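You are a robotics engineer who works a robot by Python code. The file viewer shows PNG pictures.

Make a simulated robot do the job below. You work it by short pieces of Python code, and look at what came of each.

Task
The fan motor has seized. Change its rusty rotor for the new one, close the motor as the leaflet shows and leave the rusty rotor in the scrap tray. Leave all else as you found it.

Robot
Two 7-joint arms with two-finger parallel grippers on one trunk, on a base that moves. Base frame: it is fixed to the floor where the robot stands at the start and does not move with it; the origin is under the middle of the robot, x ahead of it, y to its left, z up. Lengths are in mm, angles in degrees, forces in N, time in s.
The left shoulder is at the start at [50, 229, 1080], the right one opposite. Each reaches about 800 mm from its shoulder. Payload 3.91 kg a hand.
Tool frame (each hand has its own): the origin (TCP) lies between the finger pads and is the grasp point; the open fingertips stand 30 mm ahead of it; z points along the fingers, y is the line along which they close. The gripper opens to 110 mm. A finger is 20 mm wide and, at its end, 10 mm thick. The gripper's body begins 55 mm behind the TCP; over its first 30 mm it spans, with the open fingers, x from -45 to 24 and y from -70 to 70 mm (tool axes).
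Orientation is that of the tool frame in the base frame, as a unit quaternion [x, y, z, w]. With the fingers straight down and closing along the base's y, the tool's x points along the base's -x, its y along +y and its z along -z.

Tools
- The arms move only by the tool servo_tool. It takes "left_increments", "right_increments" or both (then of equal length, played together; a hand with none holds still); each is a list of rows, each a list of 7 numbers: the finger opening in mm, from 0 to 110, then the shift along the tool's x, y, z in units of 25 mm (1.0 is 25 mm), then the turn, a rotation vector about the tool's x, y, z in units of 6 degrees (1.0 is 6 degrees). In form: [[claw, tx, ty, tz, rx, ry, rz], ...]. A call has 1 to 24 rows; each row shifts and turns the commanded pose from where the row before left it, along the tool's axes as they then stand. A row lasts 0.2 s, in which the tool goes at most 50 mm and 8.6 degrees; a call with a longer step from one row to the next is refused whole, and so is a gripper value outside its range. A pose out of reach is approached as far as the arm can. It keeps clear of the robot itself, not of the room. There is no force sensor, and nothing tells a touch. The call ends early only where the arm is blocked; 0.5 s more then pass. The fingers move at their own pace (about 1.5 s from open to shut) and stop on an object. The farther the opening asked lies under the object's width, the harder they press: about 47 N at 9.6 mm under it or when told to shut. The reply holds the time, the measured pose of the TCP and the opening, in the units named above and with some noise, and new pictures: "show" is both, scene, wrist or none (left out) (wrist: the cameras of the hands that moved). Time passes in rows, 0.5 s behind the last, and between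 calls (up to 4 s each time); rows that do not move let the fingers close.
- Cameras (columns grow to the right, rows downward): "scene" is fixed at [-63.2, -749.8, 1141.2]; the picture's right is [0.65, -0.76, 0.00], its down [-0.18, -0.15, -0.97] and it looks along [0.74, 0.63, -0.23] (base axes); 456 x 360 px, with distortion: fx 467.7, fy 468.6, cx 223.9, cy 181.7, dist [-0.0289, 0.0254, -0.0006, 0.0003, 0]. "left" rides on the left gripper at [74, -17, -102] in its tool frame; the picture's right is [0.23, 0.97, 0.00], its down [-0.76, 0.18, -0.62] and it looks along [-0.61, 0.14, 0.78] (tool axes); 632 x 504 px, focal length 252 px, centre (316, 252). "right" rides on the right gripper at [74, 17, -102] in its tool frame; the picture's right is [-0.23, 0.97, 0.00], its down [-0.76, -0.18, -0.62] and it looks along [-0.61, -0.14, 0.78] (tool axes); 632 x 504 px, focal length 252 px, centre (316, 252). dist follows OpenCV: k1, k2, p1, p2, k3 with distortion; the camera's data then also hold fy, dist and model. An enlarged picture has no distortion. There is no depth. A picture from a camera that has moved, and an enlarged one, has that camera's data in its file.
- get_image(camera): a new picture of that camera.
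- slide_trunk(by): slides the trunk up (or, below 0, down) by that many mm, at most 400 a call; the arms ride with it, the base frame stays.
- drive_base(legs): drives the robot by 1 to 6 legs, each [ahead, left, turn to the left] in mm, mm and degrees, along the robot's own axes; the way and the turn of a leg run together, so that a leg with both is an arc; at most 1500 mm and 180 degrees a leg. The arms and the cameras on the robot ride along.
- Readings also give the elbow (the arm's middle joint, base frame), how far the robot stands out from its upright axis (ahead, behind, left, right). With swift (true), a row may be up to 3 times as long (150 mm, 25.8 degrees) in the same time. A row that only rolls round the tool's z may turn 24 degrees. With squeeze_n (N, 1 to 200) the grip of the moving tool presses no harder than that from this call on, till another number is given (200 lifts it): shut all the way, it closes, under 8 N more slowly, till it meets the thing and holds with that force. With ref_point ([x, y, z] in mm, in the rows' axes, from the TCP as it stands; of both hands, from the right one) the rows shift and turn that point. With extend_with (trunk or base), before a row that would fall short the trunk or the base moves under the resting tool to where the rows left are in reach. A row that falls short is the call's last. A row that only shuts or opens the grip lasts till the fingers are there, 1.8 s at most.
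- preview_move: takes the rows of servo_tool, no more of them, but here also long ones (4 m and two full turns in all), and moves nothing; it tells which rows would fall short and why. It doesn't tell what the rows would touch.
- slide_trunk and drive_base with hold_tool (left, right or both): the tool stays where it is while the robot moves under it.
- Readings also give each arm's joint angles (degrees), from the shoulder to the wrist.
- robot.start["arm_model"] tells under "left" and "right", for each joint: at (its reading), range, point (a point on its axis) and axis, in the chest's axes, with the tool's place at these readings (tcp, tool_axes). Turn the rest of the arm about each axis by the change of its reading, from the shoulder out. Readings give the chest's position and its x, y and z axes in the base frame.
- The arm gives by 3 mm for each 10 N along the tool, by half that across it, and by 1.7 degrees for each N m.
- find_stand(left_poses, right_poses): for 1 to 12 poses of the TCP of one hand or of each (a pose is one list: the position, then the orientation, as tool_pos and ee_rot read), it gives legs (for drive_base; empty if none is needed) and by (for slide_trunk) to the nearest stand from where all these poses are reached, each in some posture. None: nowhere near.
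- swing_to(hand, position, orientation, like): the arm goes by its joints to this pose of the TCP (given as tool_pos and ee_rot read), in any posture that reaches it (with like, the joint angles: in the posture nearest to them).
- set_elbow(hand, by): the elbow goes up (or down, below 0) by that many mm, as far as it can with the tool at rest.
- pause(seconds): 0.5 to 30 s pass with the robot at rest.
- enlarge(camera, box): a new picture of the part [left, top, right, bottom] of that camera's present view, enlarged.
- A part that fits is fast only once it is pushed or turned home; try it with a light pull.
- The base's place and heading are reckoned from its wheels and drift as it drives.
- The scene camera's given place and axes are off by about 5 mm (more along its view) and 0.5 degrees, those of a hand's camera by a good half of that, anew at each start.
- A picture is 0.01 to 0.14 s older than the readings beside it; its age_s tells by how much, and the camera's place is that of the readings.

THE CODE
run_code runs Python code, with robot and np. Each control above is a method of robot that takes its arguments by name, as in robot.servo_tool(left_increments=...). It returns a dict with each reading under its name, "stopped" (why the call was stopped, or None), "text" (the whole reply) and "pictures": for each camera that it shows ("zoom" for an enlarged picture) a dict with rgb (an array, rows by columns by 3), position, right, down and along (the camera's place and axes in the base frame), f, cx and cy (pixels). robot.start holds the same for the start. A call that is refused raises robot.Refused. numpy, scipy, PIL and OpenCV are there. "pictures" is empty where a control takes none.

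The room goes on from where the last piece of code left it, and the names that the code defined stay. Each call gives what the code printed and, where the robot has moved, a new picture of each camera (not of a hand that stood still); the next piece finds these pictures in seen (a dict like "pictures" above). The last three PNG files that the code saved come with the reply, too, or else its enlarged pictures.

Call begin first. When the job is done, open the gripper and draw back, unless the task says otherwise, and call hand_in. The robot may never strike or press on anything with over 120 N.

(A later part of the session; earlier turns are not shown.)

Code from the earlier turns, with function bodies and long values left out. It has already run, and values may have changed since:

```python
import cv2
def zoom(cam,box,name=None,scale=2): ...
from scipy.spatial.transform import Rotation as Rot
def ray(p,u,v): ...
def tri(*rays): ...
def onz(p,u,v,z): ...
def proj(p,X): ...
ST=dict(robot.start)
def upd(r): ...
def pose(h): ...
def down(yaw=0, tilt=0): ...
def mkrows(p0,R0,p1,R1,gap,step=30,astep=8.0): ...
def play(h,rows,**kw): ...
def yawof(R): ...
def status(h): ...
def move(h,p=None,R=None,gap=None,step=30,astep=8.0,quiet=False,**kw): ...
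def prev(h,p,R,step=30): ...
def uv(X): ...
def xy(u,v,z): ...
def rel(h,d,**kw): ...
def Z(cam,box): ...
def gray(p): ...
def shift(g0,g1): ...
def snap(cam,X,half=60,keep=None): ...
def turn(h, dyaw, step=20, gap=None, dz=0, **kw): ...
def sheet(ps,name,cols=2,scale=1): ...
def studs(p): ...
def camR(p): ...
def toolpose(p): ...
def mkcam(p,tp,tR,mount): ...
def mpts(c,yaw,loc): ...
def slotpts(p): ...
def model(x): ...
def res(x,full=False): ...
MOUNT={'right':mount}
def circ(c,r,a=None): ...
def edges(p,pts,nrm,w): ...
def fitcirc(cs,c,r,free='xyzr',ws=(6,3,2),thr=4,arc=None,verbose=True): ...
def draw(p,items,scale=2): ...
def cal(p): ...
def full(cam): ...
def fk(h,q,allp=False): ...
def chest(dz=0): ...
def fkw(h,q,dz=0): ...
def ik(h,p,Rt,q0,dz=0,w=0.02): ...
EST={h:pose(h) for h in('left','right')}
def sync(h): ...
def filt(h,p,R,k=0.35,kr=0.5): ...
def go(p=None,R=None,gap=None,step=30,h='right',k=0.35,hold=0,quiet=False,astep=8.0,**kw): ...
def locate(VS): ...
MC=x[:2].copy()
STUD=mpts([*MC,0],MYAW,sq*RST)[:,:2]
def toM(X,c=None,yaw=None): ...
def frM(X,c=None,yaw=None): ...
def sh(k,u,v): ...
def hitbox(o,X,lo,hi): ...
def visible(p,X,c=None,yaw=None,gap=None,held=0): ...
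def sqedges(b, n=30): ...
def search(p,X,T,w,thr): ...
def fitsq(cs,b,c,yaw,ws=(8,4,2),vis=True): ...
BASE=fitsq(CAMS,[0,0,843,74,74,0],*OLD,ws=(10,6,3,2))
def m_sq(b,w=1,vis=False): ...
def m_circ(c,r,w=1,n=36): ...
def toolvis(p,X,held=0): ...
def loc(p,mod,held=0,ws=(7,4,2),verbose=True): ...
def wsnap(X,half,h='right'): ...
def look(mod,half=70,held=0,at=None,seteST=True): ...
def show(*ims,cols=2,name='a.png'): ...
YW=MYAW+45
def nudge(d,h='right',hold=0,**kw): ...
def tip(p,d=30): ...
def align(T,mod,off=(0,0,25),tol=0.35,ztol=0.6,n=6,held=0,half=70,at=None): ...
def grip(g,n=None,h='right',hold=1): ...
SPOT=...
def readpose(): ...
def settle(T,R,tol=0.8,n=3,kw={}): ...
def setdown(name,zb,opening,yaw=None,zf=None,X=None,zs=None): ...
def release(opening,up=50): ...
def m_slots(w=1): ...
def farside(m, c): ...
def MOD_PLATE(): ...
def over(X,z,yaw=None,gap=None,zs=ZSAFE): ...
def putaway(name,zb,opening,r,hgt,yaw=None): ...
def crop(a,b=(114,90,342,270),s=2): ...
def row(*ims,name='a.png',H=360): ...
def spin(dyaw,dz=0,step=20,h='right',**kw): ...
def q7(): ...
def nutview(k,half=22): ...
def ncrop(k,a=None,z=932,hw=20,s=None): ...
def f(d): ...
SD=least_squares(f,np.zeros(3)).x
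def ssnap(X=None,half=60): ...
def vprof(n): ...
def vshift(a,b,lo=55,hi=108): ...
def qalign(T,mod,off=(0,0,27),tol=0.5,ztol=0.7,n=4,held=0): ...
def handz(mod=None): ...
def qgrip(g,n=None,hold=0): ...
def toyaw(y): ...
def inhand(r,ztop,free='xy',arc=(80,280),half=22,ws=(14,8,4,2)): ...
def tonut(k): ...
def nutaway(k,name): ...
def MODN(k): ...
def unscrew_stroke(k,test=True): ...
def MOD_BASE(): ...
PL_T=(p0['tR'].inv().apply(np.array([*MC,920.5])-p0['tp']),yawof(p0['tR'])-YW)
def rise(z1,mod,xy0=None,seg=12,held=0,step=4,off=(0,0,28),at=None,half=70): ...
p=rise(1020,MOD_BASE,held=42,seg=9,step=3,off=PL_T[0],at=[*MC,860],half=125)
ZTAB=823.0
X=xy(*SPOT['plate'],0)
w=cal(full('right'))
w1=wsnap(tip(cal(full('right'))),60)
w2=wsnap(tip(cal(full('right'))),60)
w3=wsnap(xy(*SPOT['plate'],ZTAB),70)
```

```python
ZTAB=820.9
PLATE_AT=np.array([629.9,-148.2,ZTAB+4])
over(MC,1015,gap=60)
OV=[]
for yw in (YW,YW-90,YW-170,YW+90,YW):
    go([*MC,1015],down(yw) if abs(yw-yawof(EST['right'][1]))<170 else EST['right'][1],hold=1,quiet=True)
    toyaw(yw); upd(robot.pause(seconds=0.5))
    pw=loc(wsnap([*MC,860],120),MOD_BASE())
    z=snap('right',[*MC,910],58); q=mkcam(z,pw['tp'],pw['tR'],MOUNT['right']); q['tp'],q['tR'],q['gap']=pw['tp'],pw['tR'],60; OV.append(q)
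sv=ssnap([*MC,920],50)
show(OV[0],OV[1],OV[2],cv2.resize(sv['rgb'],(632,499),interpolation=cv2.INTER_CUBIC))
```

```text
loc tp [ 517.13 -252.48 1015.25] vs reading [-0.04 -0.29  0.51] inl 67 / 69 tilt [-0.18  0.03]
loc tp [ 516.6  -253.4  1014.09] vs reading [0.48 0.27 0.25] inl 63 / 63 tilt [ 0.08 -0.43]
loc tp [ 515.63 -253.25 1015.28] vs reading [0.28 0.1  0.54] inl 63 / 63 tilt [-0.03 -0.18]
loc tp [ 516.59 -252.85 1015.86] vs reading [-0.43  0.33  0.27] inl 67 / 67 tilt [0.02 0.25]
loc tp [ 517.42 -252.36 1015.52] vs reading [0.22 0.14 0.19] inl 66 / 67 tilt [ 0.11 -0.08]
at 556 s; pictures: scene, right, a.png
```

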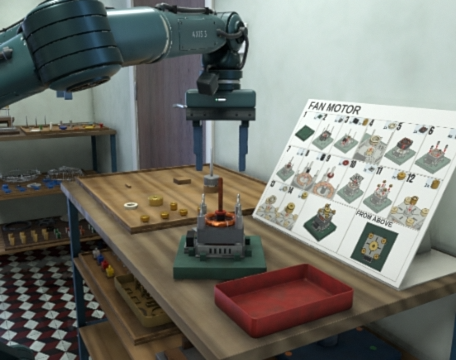

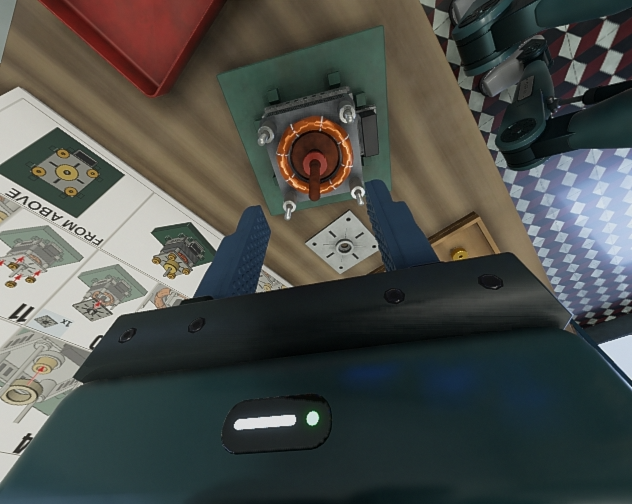

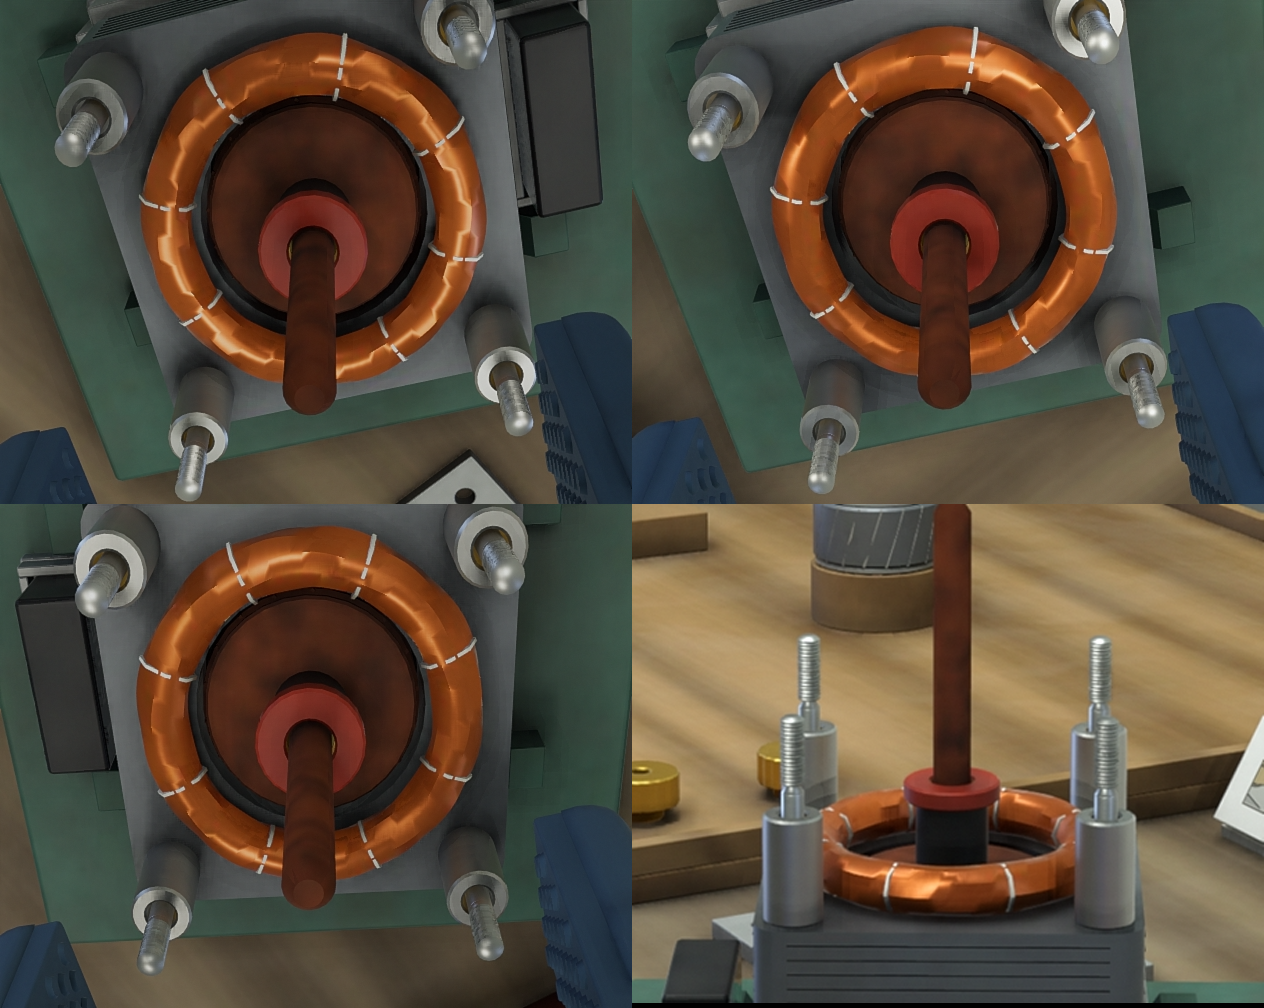

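```python
SPC=[fitcirc(OV,[*q,916.5],6.0,ws=(6,3,2)) for q in STUD]
was=fitcirc(OV,[*MC,914.5],9.8,ws=(6,3,2),arc=(60,150)); was=fitcirc(OV,was[:3],was[3],ws=(3,2),arc=(-150,150))
body=fitcirc(OV,[*MC,893],20.5,ws=(6,3,2),arc=(60,300))
coil=fitcirc(OV,[*MC,900],33,ws=(8,4,2),arc=(70,290))
def szv(p,u,v,X):
    # point on the vertical plane through X facing the scene camera
    o,d=ray(p,u,v); n=np.array([*(np.array(X[:2])-o[:2]),0]); n/=np.linalg.norm(n)
    return o+d*((np.array([X[0],X[1],0])-o)@n)/(d@n)
k_=456/632
dv=(MC-sv['position'][:2]); dv/=np.linalg.norm(dv)
print('washer near top',szv(sv,320*k_,(793-504)*k_,MC-dv*9.8),'near bottom',szv(sv,320*k_,(811-504)*k_,MC-dv*9.8))
print('sleeve',szv(sv,284*k_,(840-504)*k_,MC),szv(sv,357*k_,(840-504)*k_,MC))
print('coil near top',szv(sv,320*k_,(866-504)*k_,MC-dv*28),'stator near top',szv(sv,320*k_,(932-504)*k_,MC-dv*39))
tp_=tri(ray(OV[0],310,393),ray(OV[1],313,388),ray(OV[2],308,389));print('tip',tp_)
show(draw(OV[0],[*SPC,was,body,coil],1),draw(OV[3],[*SPC,was,body,coil],1))
```

```text
circle [ 559.98 -256.98  916.25    5.83] n 342 inl 0.74
circle [ 520.41 -209.45  917.35    5.49] n 321 inl 0.89
circle [ 472.79 -248.9   917.26    5.57] n 286 inl 0.71
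circle [ 512.31 -296.71  916.16    5.79] n 322 inl 0.68
circle [ 516.45 -252.99  913.97   10.05] n 300 inl 0.83
circle [ 516.49 -253.03  914.35    9.94] n 300 inl 0.85
circle [ 516.52 -252.95  895.5    19.9 ] n 268 inl 0.91
circle [ 516.47 -253.    902.15   32.39] n 275 inl 0.71
washer near top [ 508.76 -259.75  914.11] near bottom [ 508.75 -259.74  910.26]
sleeve [ 511.21 -247.66  900.91] [ 521.18 -259.07  900.87]
coil near top [ 495.03 -271.7   904.45] stator near top [ 486.74 -278.92  894.34]
tip (array([ 516.19, -252.95,  972.5 ]), [0.29, 0.5, 0.37])
at 556 s; pictures: a.png
```

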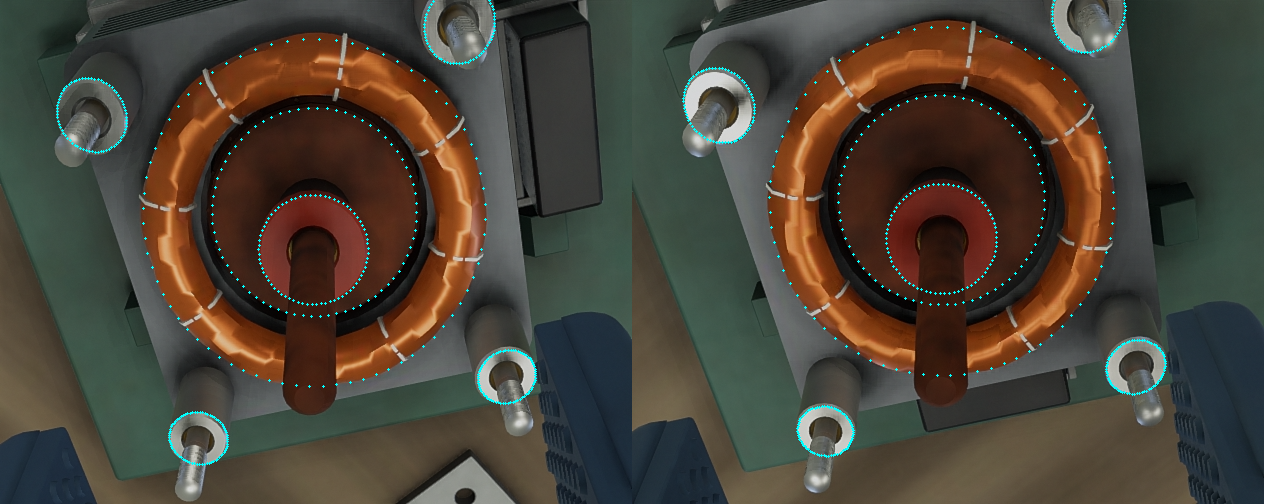

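```python
dM=np.array([0.35,0.17,0.15])
BASE[:3]-=Rot.from_euler('z',-YW,degrees=True).apply(dM)
SPC=[np.array([*(c[:2]-dM[:2]),916.5,5.8]) for c in SPC]
def MOD_OPEN(): return MOD_BASE()+[farside(m_circ(c[:3],c[3],n=32),c) for c in SPC]
VIEW=dict(at=[*MC,880],half=105)
def qalign(T,mod,off=(0,0,27),tol=0.5,ztol=0.7,n=4,held=0,at=None,half=70,verbose=False):
    for i in range(n):
        p=loc(wsnap([*MC,925] if at is None else at,half),mod(),held,verbose=False)
        e=np.array(T)-(p['tp']+p['tR'].apply(off))
        EST['right']=(p['tp'],EST['right'][1])
        if verbose or p['inl']<35: print('  e',e,'inl',p['inl'])
        if (np.linalg.norm(e[:2])<tol and abs(e[2])<ztol) or i==n-1: break
        nudge(e*0.7)
    return p,e
grip(32,hold=0)
go([*MC,985],down(YW),step=12,quiet=True)
p,e=qalign([*MC,957],MOD_OPEN,off=(0,0,28),tol=0.9,ztol=2,**VIEW,verbose=True)
nudge([0,0,946-EST['right'][0][2]],step=8)
p,e=qalign([*MC,918],MOD_OPEN,off=(0,0,28),tol=0.7,ztol=1.5,**VIEW,verbose=True)
nudge([0,0,940.7-EST['right'][0][2]],step=3)
p,e=qalign([*MC,912.7],MOD_OPEN,off=(0,0,28),tol=0.5,ztol=0.35,n=6,**VIEW,verbose=True)
row(draw(p,[m[0] for m in MOD_OPEN()],1),ssnap([*MC,920]),H=440)
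```

```text
gap 31.4 pos [ 516.8 -252.4 1014.5]
  e [-0.08 -0.09  1.04] inl 65
  e [ 0.41  0.08 -0.39] inl 70
  e [ 0.33 -0.05 -1.56] inl 65
  e [0.28 0.02 0.46] inl 67
  e [0.3  0.04 0.51] inl 69
  e [-0.39 -0.56 -0.49] inl 68
  e [-0.45 -0.54 -0.66] inl 66
  e [0.15 0.09 0.48] inl 68
at 563 s; pictures: scene, right, a.png
```

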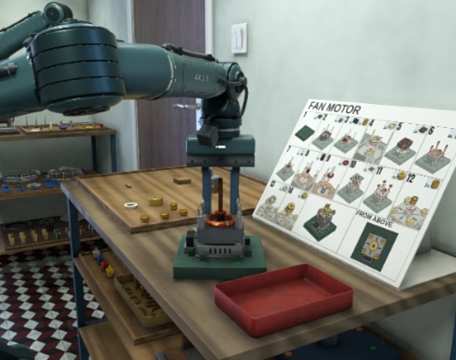

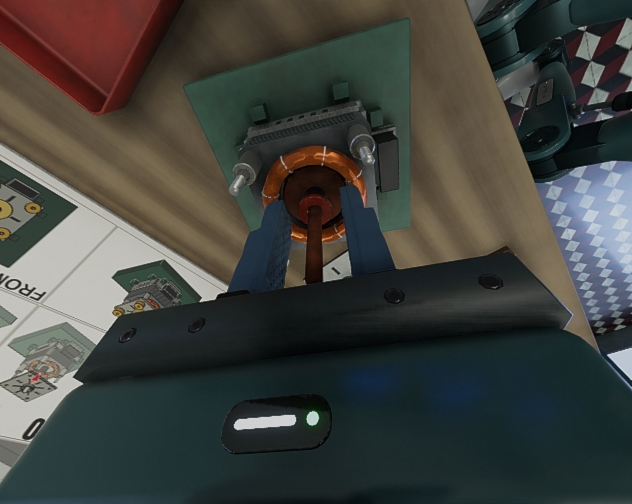

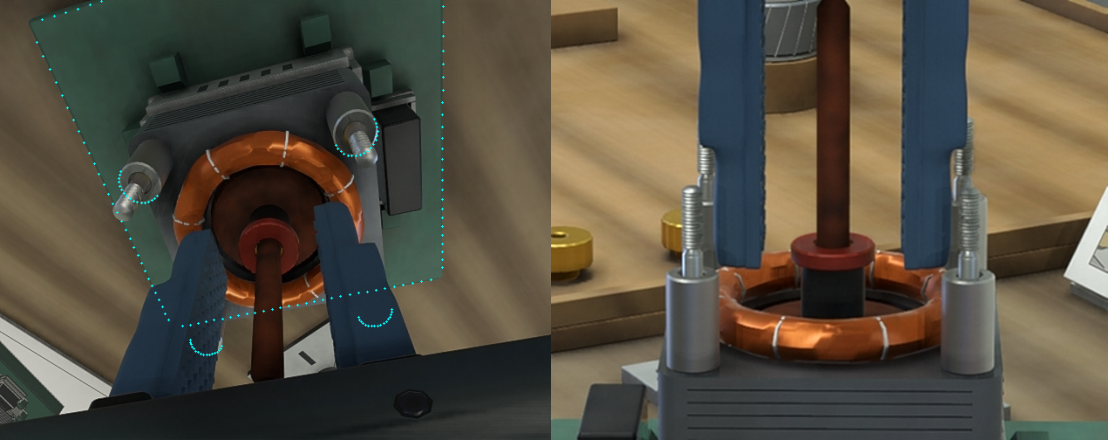

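```python
grip(0,10,hold=3)
ZG=loc(wsnap([*MC,880],105),MOD_OPEN())['tp'][2]
nudge([0,0,5],step=2); a=ssnap([*MC,920])
p=rise(1015,MOD_OPEN,held=10,seg=10,step=4,**VIEW)
t,im=inhand(10.0,26.2,'xyz')
row(crop(a),crop(ssnap([*MC,980])),im,H=300)
```

```text
gap 19.2 pos [ 515.5 -253.6  939.6]
loc tp [ 515.8  -253.32  940.14] vs reading [0.15 1.06 0.8 ] inl 73 / 81 tilt [ 0.2  -0.06]
 z 946.0 xy err [0.06 0.6 ] inl 71 gap 19.2
 z 955.2 xy err [-0.44 -0.29] inl 74 gap 19.2
 z 965.4 xy err [0.51 0.53] inl 78 gap 19.2
 z 975.2 xy err [0.43 0.32] inl 74 gap 19.2
 z 985.5 xy err [-0.99 -0.69] inl 74 gap 19.2
 z 994.5 xy err [-0.74 -0.51] inl 73 gap 19.2
 z 1004.4 xy err [0.23 0.1 ] inl 75 gap 19.2
 z 1014.4 xy err [-0.28  1.15] inl 96 gap 19.2
in hand top [-0.54  0.02 27.  ] r 10.00
at 572 s; pictures: scene, right, a.png
```

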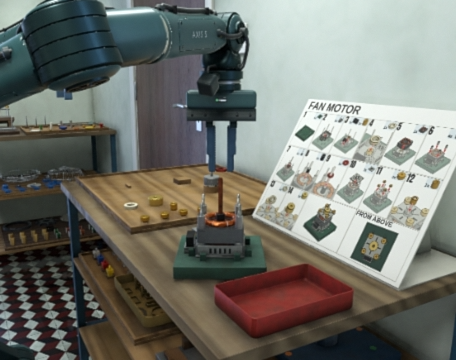

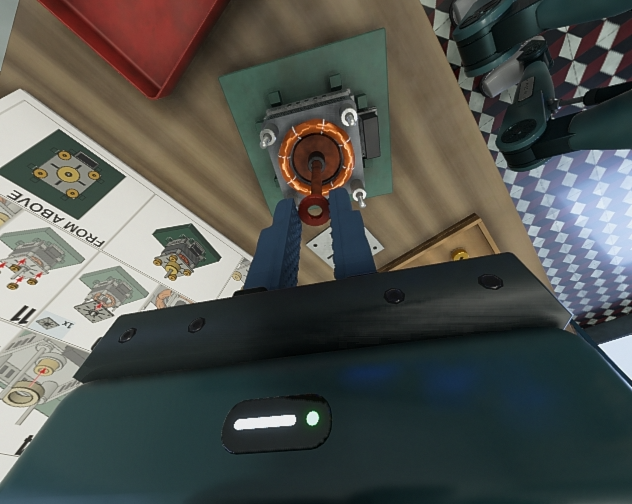

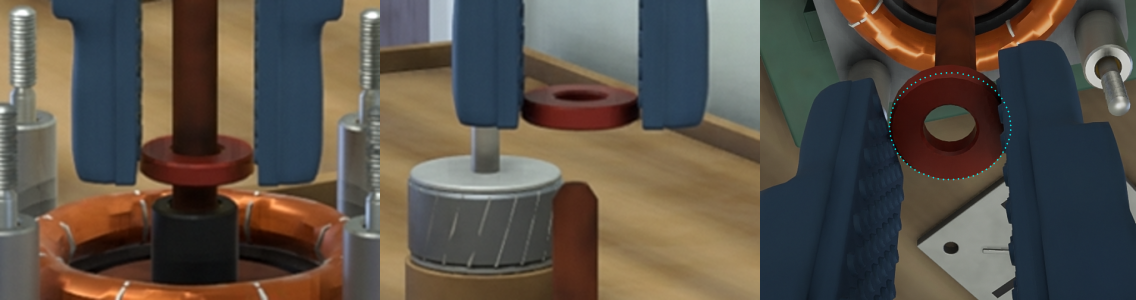

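```python
a,a2,c=putaway('washer',30.3,30,10.0,4)
row(crop(a),crop(a2),c,H=280)
```

```text
settled [624.08  39.85 870.83] err [ 1.24 -1.39  0.37]
down at [624.12  39.26 859.15] want z 859.1999999999999
gap 30.2 pos [624.4  39.1 859.1]
circle [624.35  39.94 832.9   10.  ] n 60 inl 0.80
at 582 s; pictures: scene, right, a.png
```

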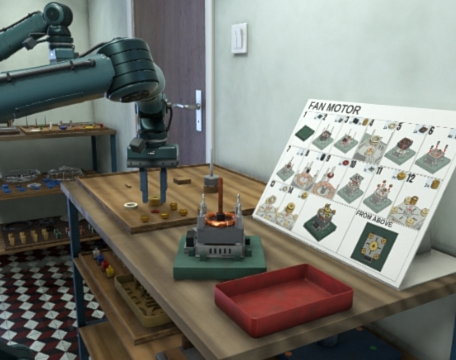

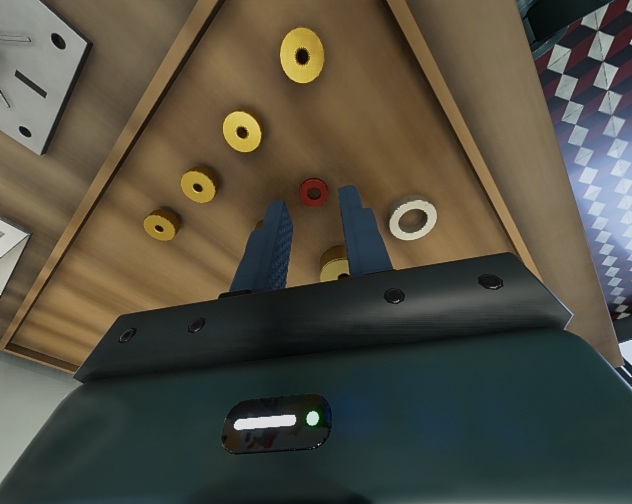

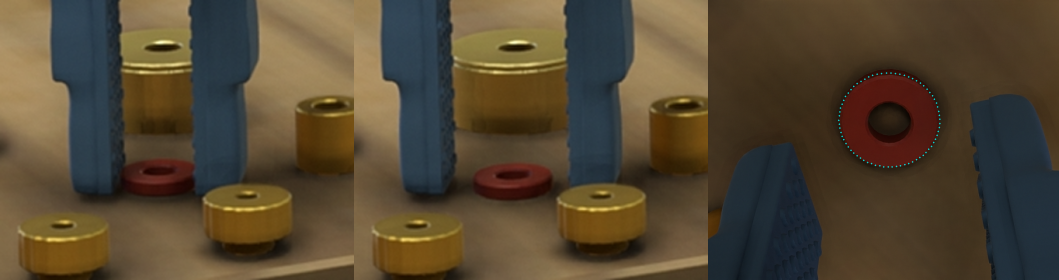

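```python
over(MC,1012,gap=23)
p,e=qalign([*MC,984],MOD_OPEN,off=(0,0,28),tol=1,ztol=3,**VIEW,verbose=True)
nudge([0,0,975-EST['right'][0][2]],step=12)
p,e=qalign([*MC,947],MOD_OPEN,off=(0,0,28),tol=0.9,ztol=2,**VIEW,verbose=True)
nudge([0,0,944-EST['right'][0][2]],step=8)
p,e=qalign([*MC,916],MOD_OPEN,off=(0,0,28),tol=0.7,ztol=1.5,**VIEW,verbose=True)
nudge([0,0,934.7-EST['right'][0][2]],step=3)
p,e=qalign([*MC,906.7],MOD_OPEN,off=(0,0,28),tol=0.55,ztol=0.6,n=5,**VIEW,verbose=True)
a0=ssnap([*MC,915])
grip(0,12,hold=3)
ZG=loc(wsnap([*MC,880],105),MOD_OPEN())['tp'][2]
nudge([0,0,6],step=2); a=ssnap([*MC,915])
row(crop(a0),crop(a),wsnap([*MC,912],30),H=330)
```

```text
e [ 0.02 -1.14 -0.34] inl 67
  e [-1.05  0.25 -0.92] inl 92
  e [ 0.74  0.12 -0.75] inl 75
  e [ 1.1   0.84 -0.02] inl 74
  e [ 0.23  0.74 -0.26] inl 74
  e [-0.22  0.64 -0.34] inl 70
  e [ 0.74  0.79 -0.32] inl 75
  e [0.01 0.12 0.39] inl 69
gap 14.5 pos [ 516.1 -253.6  935. ]
loc tp [ 516.02 -253.21  934.28] vs reading [-0.02  0.21 -0.61] inl 69 / 79 tilt [ 0.02 -0.  ]
at 595 s; pictures: scene, right, a.png
```

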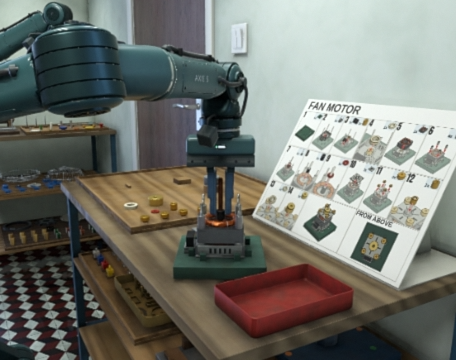

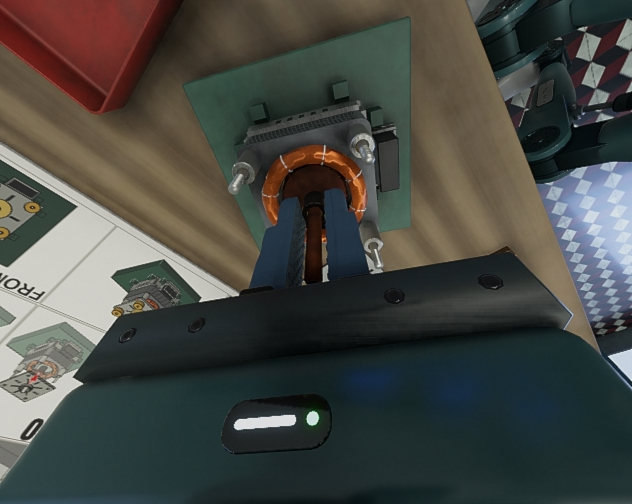

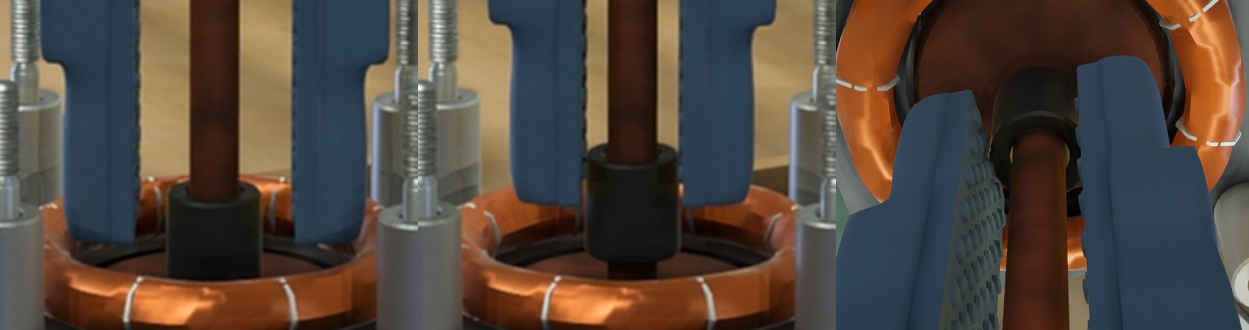

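```python
p=rise(1022,MOD_OPEN,held=8,seg=10,step=4,off=(0,0,32),**VIEW)
s1=crop(ssnap([*MC,985]))
a,a2,c=putaway('sleeve',40.0,26,7.4,16)
row(s1,crop(a),crop(a2),c,H=260)
```

```text
z 940.1 xy err [-0.37 -0.37] inl 73 gap 14.5
 z 949.8 xy err [-0.48 -0.06] inl 71 gap 14.5
 z 959.2 xy err [0.11 0.17] inl 78 gap 14.5
 z 969.1 xy err [-0.66  0.89] inl 82 gap 14.5
 z 979.5 xy err [-0.01 -0.01] inl 80 gap 14.5
 z 988.9 xy err [0.13 0.04] inl 80 gap 14.5
 z 999.3 xy err [ 0.7  -0.38] inl 75 gap 14.5
 z 1008.8 xy err [0.06 0.42] inl 77 gap 14.5
 z 1018.8 xy err [-0.65  0.23] inl 97 gap 14.5
 z 1023.3 xy err [ 0.67 -0.04] inl 95 gap 14.5
 z 1021.7 xy err [0.25 0.88] inl 95 gap 14.5
settled [582.35  55.02 880.65] err [ 0.95 -0.43  0.25]
down at [582.6   55.71 868.5 ] want z 868.9
gap 26.2 pos [582.8  55.4 868.7]
circle [582.69  56.37 844.9    7.4 ] n 60 inl 1.00
at 614 s; pictures: scene, right, a.png
```

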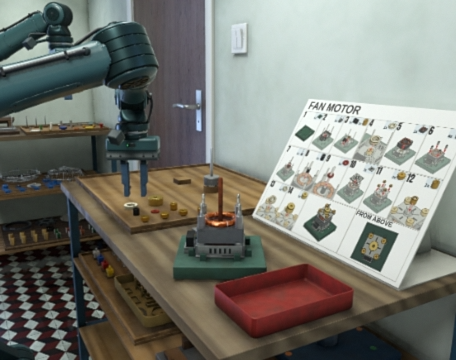

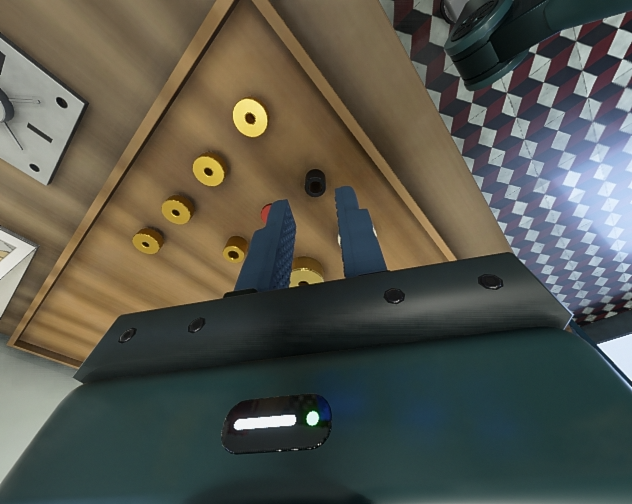

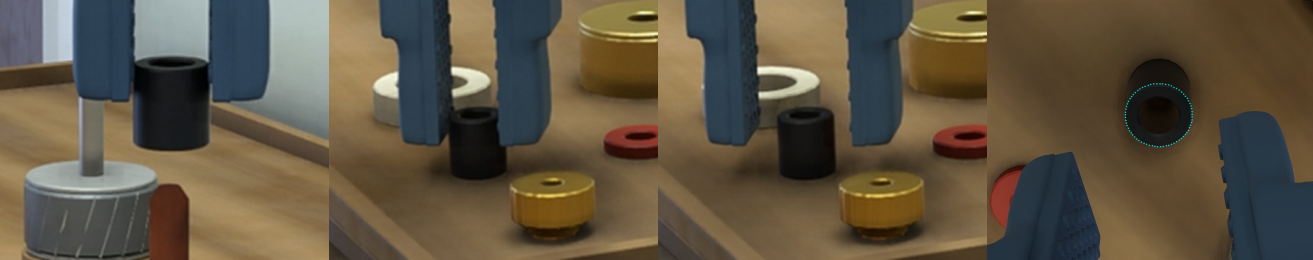

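```python
over(MC,1040,gap=24)
go(xy(565,-200,1040),down(-21),hold=1)
RT=cal(full('right')); RTz=wsnap(xy(565,-244,835),125)
qn=ST['right_joint angles']
def tcp_for(G,R_,off): return np.array(G)-R_.apply(off)
for th in (45,55):
  for nm,yw,tl,yw2 in (('cam below',40,-th,150),('cam below',40,-th,130),('cam top',-140,th,-21),('cam top',130,th,-21)):
    R1=down(yw,tl); R2=down(yw2,tl-np.sign(tl)*90)
    a_t=R1.inv().apply([0,0,1])
    q1,e1,el1=ik('right',tcp_for([*MC,930],R1,[0,0,20]),R1,[*qn[:6],15-yw]); q1b,e1b,_=ik('right',tcp_for([*MC,1030],R1,[0,0,20]),R1,q1)
    q2,e2,el2=ik('right',tcp_for(xy(560,-244,843),R2,[0,0,20]),R2,[*qn[:6],-yw2])
    print(th,nm,yw,yw2,'z',uv(R1.apply([0,0,1])),'tipdir',uv(R2.apply(a_t)),'\n  ',q1.round(),round(e1,1),q1b.round(),round(e1b,1),q2.round(),round(e2,1),uv(el2).round())
show(RTz)
```

```text
go [ 455.8  -389.19 1040.  ] err [-1.6   1.49 -0.2 ] rot [ 0.04  0.23 -0.32] gap 24.9 q7 11.0
45 cam below 40 150 z [ 0.34  0.62 -0.71] tipdir [-0.99  0.16 -0.  ] 
   [ 41.  70. -29.  99. 107. -71. -43.] 0.0 [ 72.  73. -50.  96. 115. -77. -37.] 0.0 [  24.   95.  -45.  109.   53.  -32. -131.] 0.0 [ 139. -279. 1099.]
45 cam below 40 130 z [ 0.34  0.62 -0.71] tipdir [-0.87  0.48 -0.  ] 
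   [ 41.  70. -29.  99. 107. -71. -43.] 0.0 [ 72.  73. -50.  96. 115. -77. -37.] 0.0 [  31.   87.  -47.  112.   38.  -56. -107.] 0.0 [ 158. -278. 1063.]
45 cam top -140 -21 z [ 0.34  0.62 -0.71] tipdir [-1.  0.  0.] 
   [ 41.  70. -29.  99. 107. -71. 137.] 0.0 [ 72.  73. -50.  96. 115. -77. 143.] 0.0 [ 26.  96. -47. 105.  71. -25.  26.] 0.0 [ 135. -279. 1104.]
45 cam top 130 -21 z [ 0.62 -0.34 -0.71] tipdir [-1.  0.  0.] 
   [ 97.  63. -98. 126.  46. -89. -86.] 0.0 [ 119.   61. -103.  123.   63.  -92.  -92.] 0.0 [ 26.  96. -47. 105.  71. -25.  26.] 0.0 [ 135. -279. 1104.]
55 cam below 40 150 z [ 0.4   0.72 -0.57] tipdir [-0.99  0.16 -0.  ] 
   [ 23.  63.  -9.  99. 108. -71. -49.] 0.0 [ 45.  69. -20.  98. 114. -76. -40.] 0.0 [  25.   89.  -37.  104.   69.  -47. -148.] 0.0 [ 151. -279. 1075.]
55 cam below 40 130 z [ 0.4   0.72 -0.57] tipdir [-0.87  0.48 -0.  ] 
   [ 23.  63.  -9.  99. 108. -71. -49.] 0.0 [ 45.  69. -20.  98. 114. -76. -40.] 0.0 [  47.   85.  -57.  107.   53.  -62. -120.] 0.0 [ 171. -276. 1059.]
55 cam top -140 -21 z [ 0.4   0.72 -0.57] tipdir [-1.  0.  0.] 
   [ 23.  63.  -9.  99. 108. -71. 131.] 0.0 [ 45.  69. -20.  98. 114. -76. 140.] 0.0 [ 26.  91. -39. 101.  79. -43.  15.] 0.0 [ 148. -279. 1081.]
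55 cam top 130 -21 z [ 0.72 -0.4  -0.57] tipdir [-1. -0.  0.] 
   [ 91.  63. -98. 130.  31. -92. -82.] 0.0 [ 115.   62. -104.  129.   50.  -93.  -87.] 0.0 [ 26.  91. -39. 101.  79. -43.  15.] 0.0 [ 148. -279. 1081.]
at 621 s; pictures: scene, right, a.png
```

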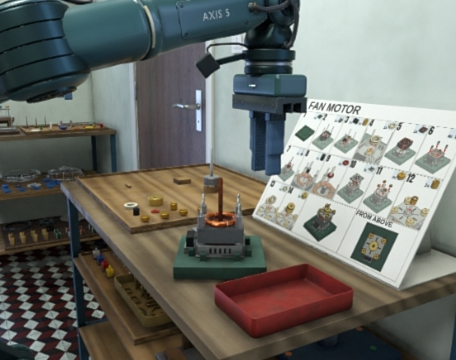

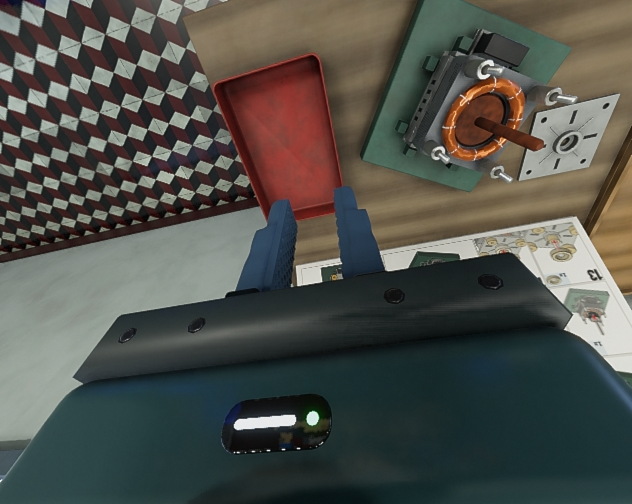

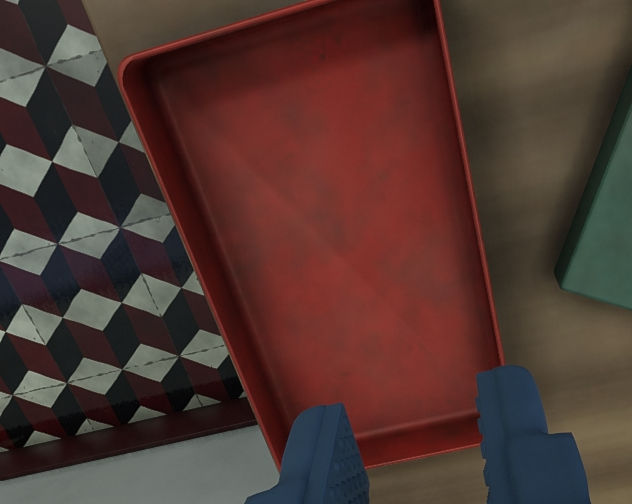

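```python
Sc=full('scene'); Sc['position']=Sc['position']+SD
for a_,b_ in (((215,84),(250,320)),((320,55),(215,285)),((343,212),(305,264.5)),((270,224),(353,290))):
    X,e=tri(ray(RT,*a_),ray(Sc,*b_)); print(uv(X),e)
TH=50
R1=down(YW,-TH); OFF=np.array([0,0,20.])
Hd=np.array([np.cos(np.radians(YW)),np.sin(np.radians(YW)),0])
G=np.array([*MC,935.])
go([*(MC-Hd[:2]*70),1040],down(YW),hold=0)
Pa=tcp_for(G-Hd*70+[0,0,70],R1,OFF)
prev('right',Pa,R1)
go(Pa,R1,hold=1,astep=6)
Pb=tcp_for(G-Hd*35+[0,0,15],R1,OFF)
prev('right',Pb,R1)
print(ST['right_joint angles'],ST['right_elbow'])
```

```text
[ 491.85 -284.45  846.63] [0.86, 0.86]
[ 495.15 -179.23  848.43] [0.68, 0.68]
[ 657.74 -184.29  850.13] [3.06, 3.06]
[ 658.3  -286.98  848.49] [0.86, 0.86]
go [ 462.35 -298.11 1040.  ] err [ 0.55 -0.29  0.3 ] rot [-0.24 -0.33  0.21] gap 24.9 q7 -32.6
every row is in reach
go [ 450.6  -307.94 1017.86] err [ 0.3  -0.86  0.34] rot [ 0.18 -0.06  0.15] gap 24.9 q7 -56.6
every row is in reach
[112.8, 87.2, -103.0, 95.9, 132.7, -69.4, -56.6] [56.6, -319.7, 1092.7]
at 625 s; pictures: scene, right
```

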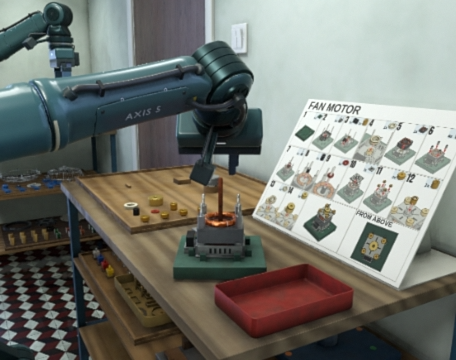

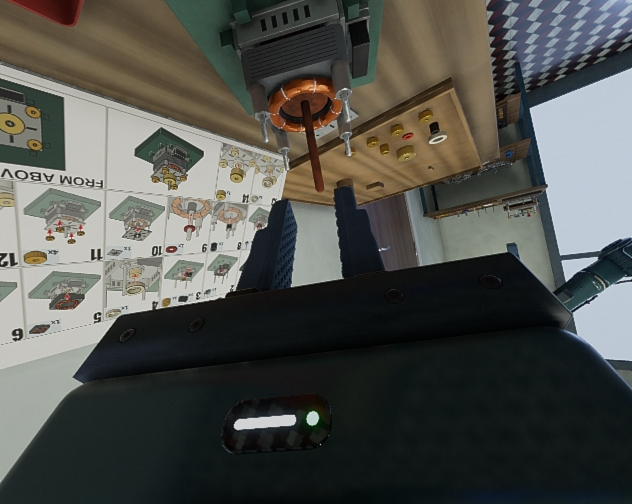

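```python
go(Pb,R1,step=12,hold=1)
def m_shaft(z0=912,z1=965,r=4.0,c=None):
    c=MC if c is None else c
    p,R_=EST['right']; o=p+R_.apply(MOUNT['right'][0]); d=c-o[:2]; d/=np.linalg.norm(d); n=np.array([-d[1],d[0]])
    X=np.array([[*(c+s_*r*n),z] for s_ in(1,-1) for z in np.linspace(z0,z1,15)])
    return (X,np.tile([0,0,1.],(len(X),1)),1,False)
def MOD_SIDE(): return MOD_OPEN()+[m_shaft()]
p=loc(wsnap([*MC,915],90),MOD_SIDE())
e=G-Hd*35+[0,0,15]-(p['tp']+p['tR'].apply(OFF)); print(e)
EST['right']=(p['tp'],EST['right'][1])
go(tcp_for(G,R1,OFF),R1,step=8,k=0)
p,e=qalign(G,MOD_SIDE,off=OFF,tol=0.6,ztol=1.5,at=[*MC,915],half=90,verbose=True)
print((p['tR']*R1.inv()).as_rotvec(degrees=True))
row(draw(p,[m[0] for m in MOD_SIDE()],1),ssnap([*MC,930],90),H=440)
```

```text
go [ 477.45 -285.48  962.86] err [-0.25  1.48 -1.66] rot [0.13 0.08 0.13] gap 24.9 q7 -59.4
loc tp [ 476.83 -283.83  962.78] vs reading [0.07 0.36 1.15] inl 66 / 79 tilt [ 32.3  -38.17]
[ 0.66 -1.7   0.08]
go [ 504.29 -263.01  947.86] err [-0.89 -0.99 -1.46] rot [0.13 0.08 0.13] gap 24.9 q7 -58.4
  e [0.95 1.38 1.  ] inl 42
  e [0.41 1.   0.42] inl 34
  e [-1.02 -0.12 -1.26] inl 62
  e [-0.84 -1.33 -0.05] inl 59
[0.14 0.07 0.11]
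at 630 s; pictures: scene, right, a.png
```

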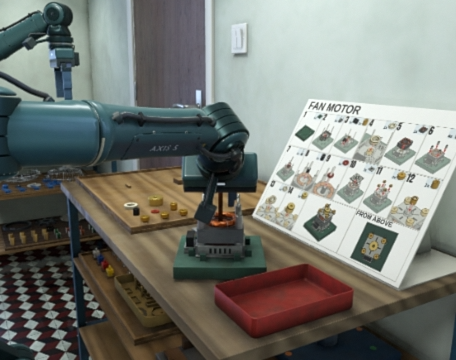

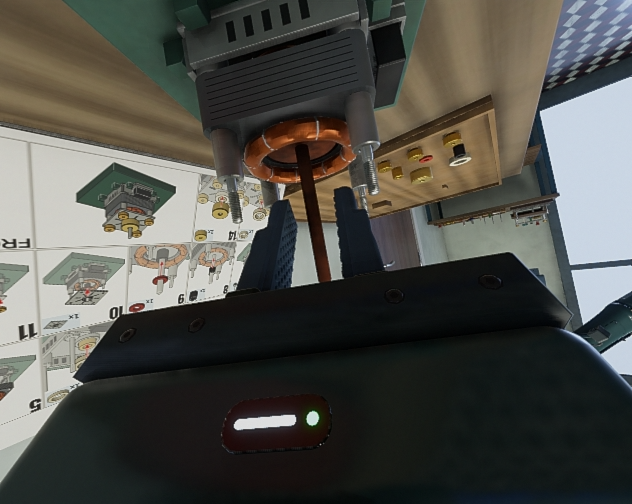

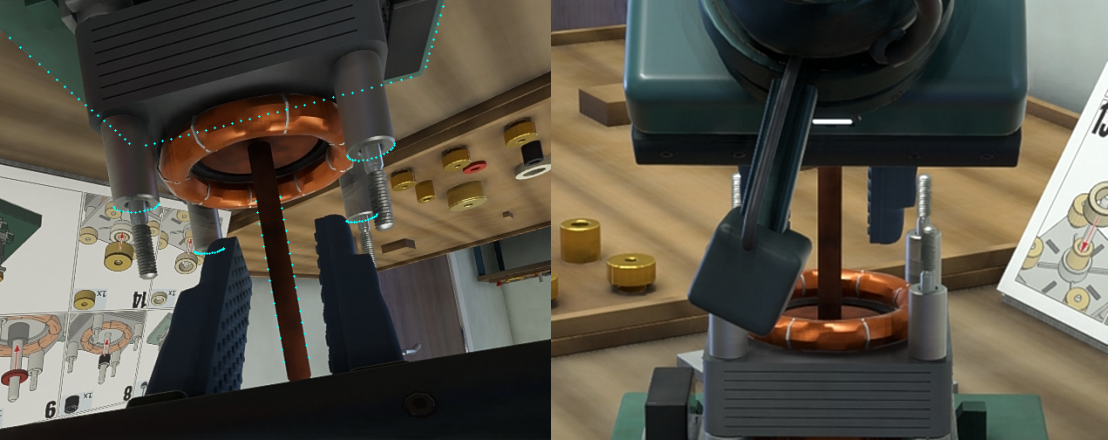

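```python
grip(0,47,hold=3)
pg=loc(wsnap([*MC,915],90),MOD_SIDE()); EST['right']=(pg['tp'],EST['right'][1])
ROFF=pg['tR'].inv().apply(G-pg['tp']); print(ROFF)
s0=ssnap([*MC,890],90)
nudge([0,0,6],step=1.5)
s1=ssnap([*MC,890],90); p=loc(wsnap([*MC,915],90),MOD_SIDE())
print(cv2.phaseCorrelate(gray(s0)[200:350,60:400].copy(),gray(s1)[200:350,60:400].copy()))
row(s1,p,H=400)
```

```text
gap 7.0 pos [ 505.4 -262.1  947.2]
loc tp [ 505.18 -261.88  947.82] vs reading [-0.21  0.58  0.52] inl 49 / 60 tilt [ 32.27 -38.24]
[ 0.89 -0.34 18.89]
loc tp [ 504.3  -262.56  953.28] vs reading [0.29 0.65 0.88] inl 63 / 79 tilt [ 32.32 -38.06]
((-0.00963319120342021, -0.0038648169503971985), 0.9569581926133898)
at 632 s; pictures: scene, right, a.png
```

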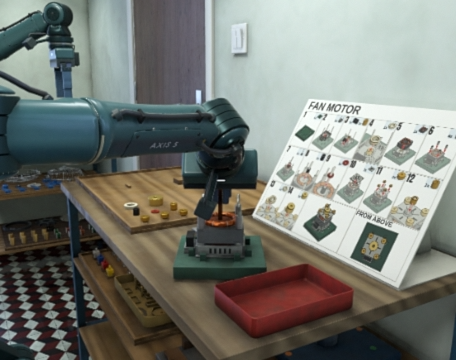

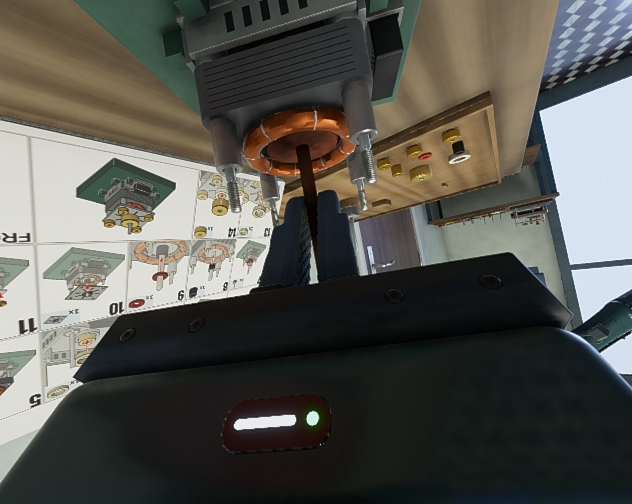

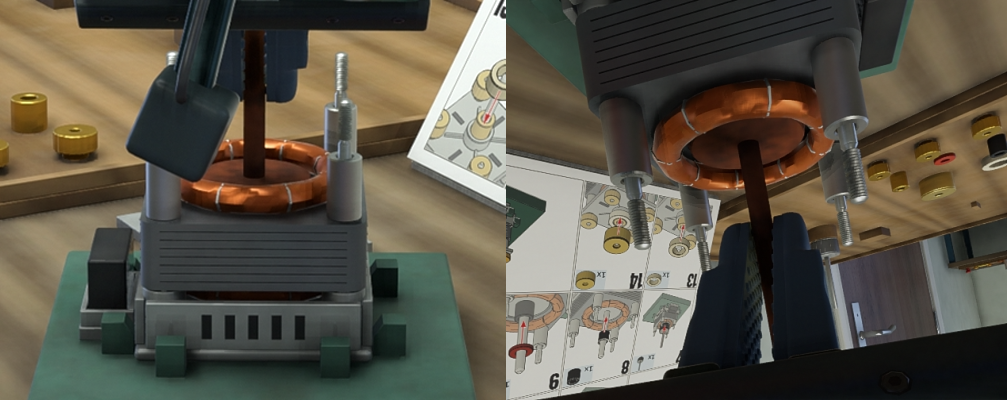

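```python
XY0=pg['tp'][:2]-Hd[:2]*0.5
for i in range(7):
    p=loc(wsnap([*MC,900],100),MOD_OPEN(),verbose=False)
    e=XY0-p['tp'][:2]; EST['right']=(p['tp'],EST['right'][1]); print('z %.1f'%p['tp'][2],e,p['inl'],ST['right_finger_gap'])
    nudge([*(0.5*e),8],step=3)
s2=ssnap([*MC,890],90)
print(cv2.phaseCorrelate(gray(s0)[200:350,60:400].copy(),gray(s2)[200:350,60:400].copy()))
row(ssnap([*MC,925],60),wsnap([*MC,925],60),H=400)
```

```text
z 953.3 [0.57 0.26] 62 7.0
z 962.4 [0.25 0.19] 79 7.0
z 969.7 [0.66 0.62] 80 7.0
z 978.4 [-0.64 -0.81] 74 7.0
z 986.0 [-1.1  -0.86] 65 7.0
z 994.3 [0.56 0.3 ] 69 7.0
z 1001.5 [0.19 0.34] 67 7.0
((0.0003564037439218737, -0.002681484671725798), 0.9415449879964193)
at 639 s; pictures: scene, right, a.png
```

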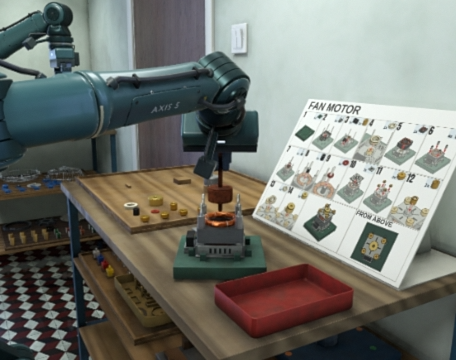

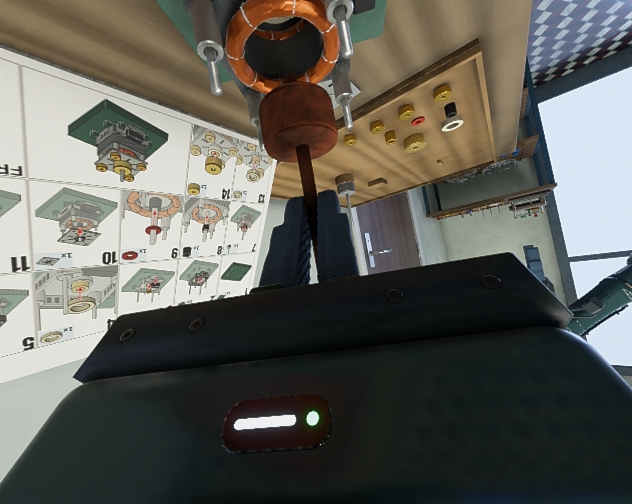

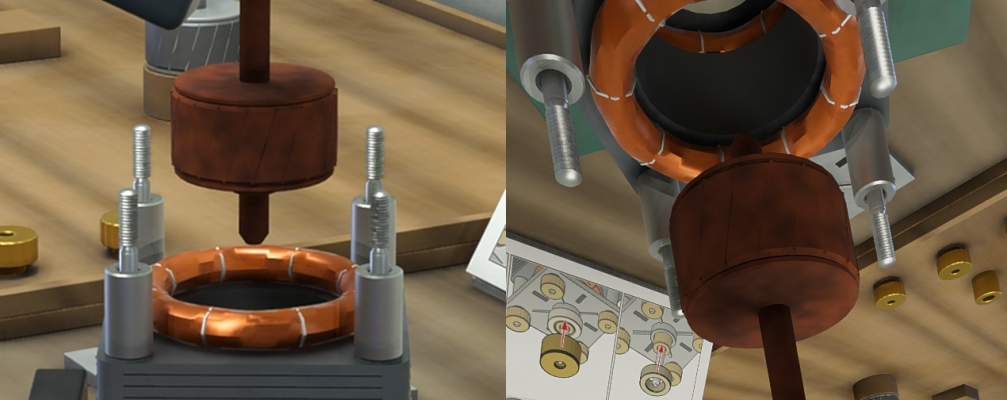

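```python
nudge([0,0,50],step=10)
Gt=xy(553,-232,1035)
go(tcp_for(Gt,R1,ROFF),R1,step=15)
Rm=down(YW,0); prev('right',tcp_for(Gt,Rm,ROFF),Rm)
go(tcp_for(Gt,Rm,ROFF),Rm,step=15,astep=5)
Gt=xy(553,-232,980)
Rm=down(156,0); prev('right',tcp_for(Gt,Rm,ROFF),Rm)
go(tcp_for(Gt,Rm,ROFF),Rm,step=15,astep=7)
R2=down(156,90-TH); prev('right',tcp_for(xy(553,-232,930),R2,ROFF),R2)
print(ST['right_joint angles'])
```

```text
go [ 422.25 -423.43 1047.83] err [ 0.65  1.23 -0.53] rot [0.13 0.08 0.13] gap 7.0 q7 -71.6
every row is in reach
go [ 433.59 -413.93 1053.89] err [-0.99  0.03 -1.39] rot [-0.26  0.39 -0.15] gap 7.0 q7 -54.3
every row is in reach
go [ 432.17 -414.72  998.89] err [-0.67 -0.28 -0.79] rot [-0.16 -0.2  -0.01] gap 7.0 q7 -169.3
every row is in reach
[109.6, 68.6, -97.9, 76.5, 94.4, -101.4, -169.3]
at 650 s; pictures: scene, right
```

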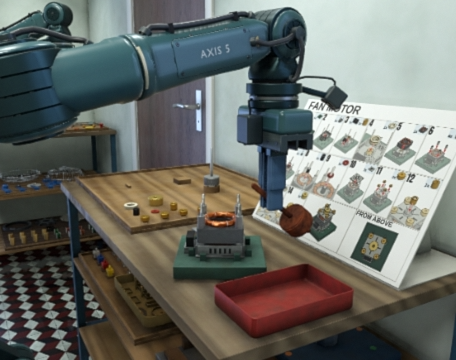

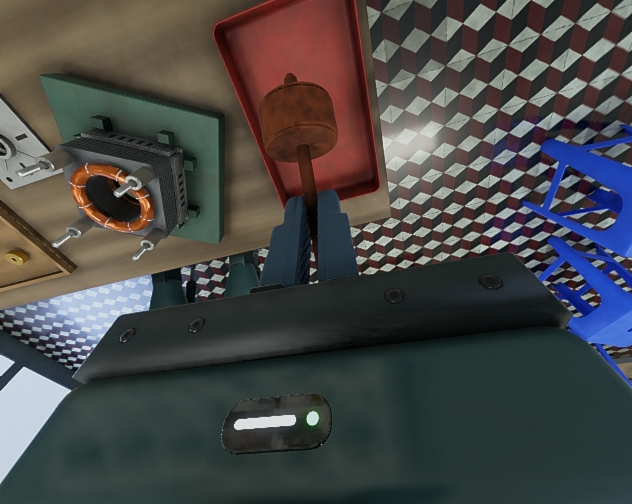

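```python
R2=down(151,90-TH)
prev('right',tcp_for(xy(553,-229,930),R2,ROFF),R2)
go(tcp_for(xy(553,-229,930),R2,ROFF),R2,step=12,astep=4,hold=1)
print(ST['right_joint angles'],ST['right_elbow'])
prev('right',tcp_for(xy(553,-229,845),R2,ROFF),R2)
go(tcp_for(xy(553,-229,870),R2,ROFF),R2,step=10,hold=1)
print(ST['right_joint angles'],ST['right_elbow'])
row(ssnap(xy(565,-232,860),110),H=500)
```

```text
every row is in reach
go [ 422.82 -406.05  943.9 ] err [ 0.78  1.35 -0.9 ] rot [-0.    0.02 -0.08] gap 7.0 q7 -148.7
[100.6, 94.6, -99.1, 112.2, 70.2, -56.3, -148.7] [17.3, -306.5, 1083.8]
every row is in reach
go [ 422.82 -406.05  883.9 ] err [0.38 0.05 0.3 ] rot [-0.    0.02 -0.08] gap 7.0 q7 -143.4
[93.9, 93.7, -104.0, 111.2, 63.3, -46.1, -143.4] [24.4, -307.8, 1081.4]
at 655 s; pictures: scene, right, a.png
```

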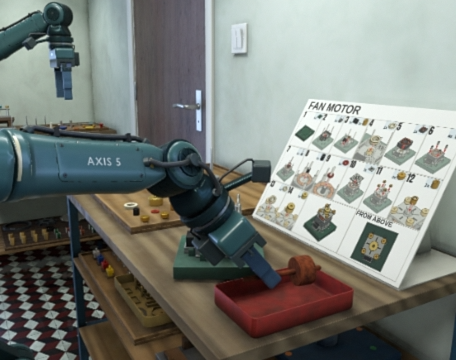

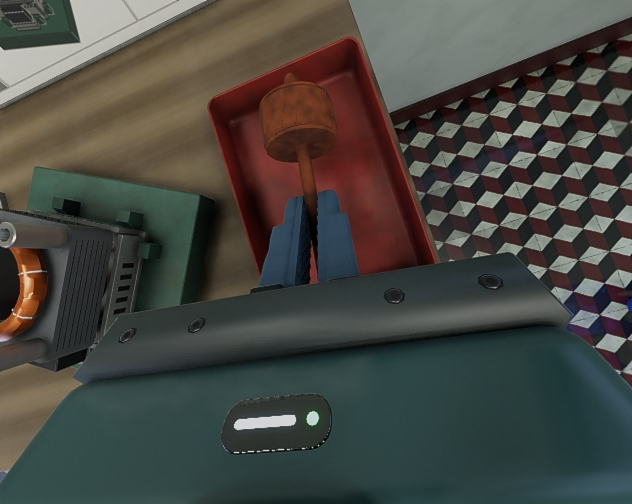

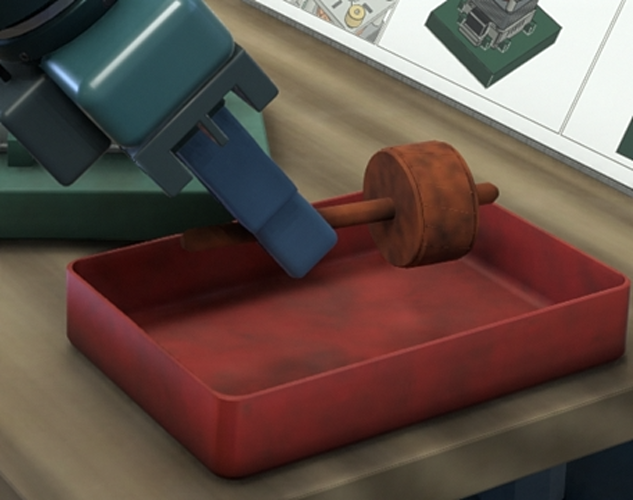

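```python
def Gz():
    tp,tR=readpose(); return (tp+tR.apply(ROFF))[2]
nudge([0,0,850-(Gz()+870)/2],step=5); print(Gz())
ws=[]; 
for i in range(4):
    nudge([0,0,-2],step=1); s_=ssnap(xy(590,-232,845),50); ws.append(s_); print('G z',Gz(),'cmd',(EST['right'][0]+R2.apply(ROFF))[2], proj(s_,xy(605,-236,845)))
    if i: print(cv2.phaseCorrelate(gray(ws[-2])[100:200,190:330].copy(),gray(ws[-1])[100:200,190:330].copy()))
row(ws[0],ws[-1],ssnap(xy(565,-232,860),110))
```

```text
849.7633380152485
G z 848.7691403403769 cmd 847.8912843040532 [286.27 170.53]
G z 846.8739458777791 cmd 845.8912843040532 [286.27 170.53]
((0.06135589176851397, 4.081519769652296), 0.5707788173357645)
G z 845.1317978781545 cmd 843.8912843040532 [286.27 170.53]
((-2.44246629434501, 3.9444200034365124), 0.4188642995887332)
G z 845.2740325744535 cmd 841.8912843040532 [286.27 170.53]
((-0.12077689497657218, 0.27600588230517786), 0.9466091087129381)
at 659 s; pictures: scene, right, a.png
```

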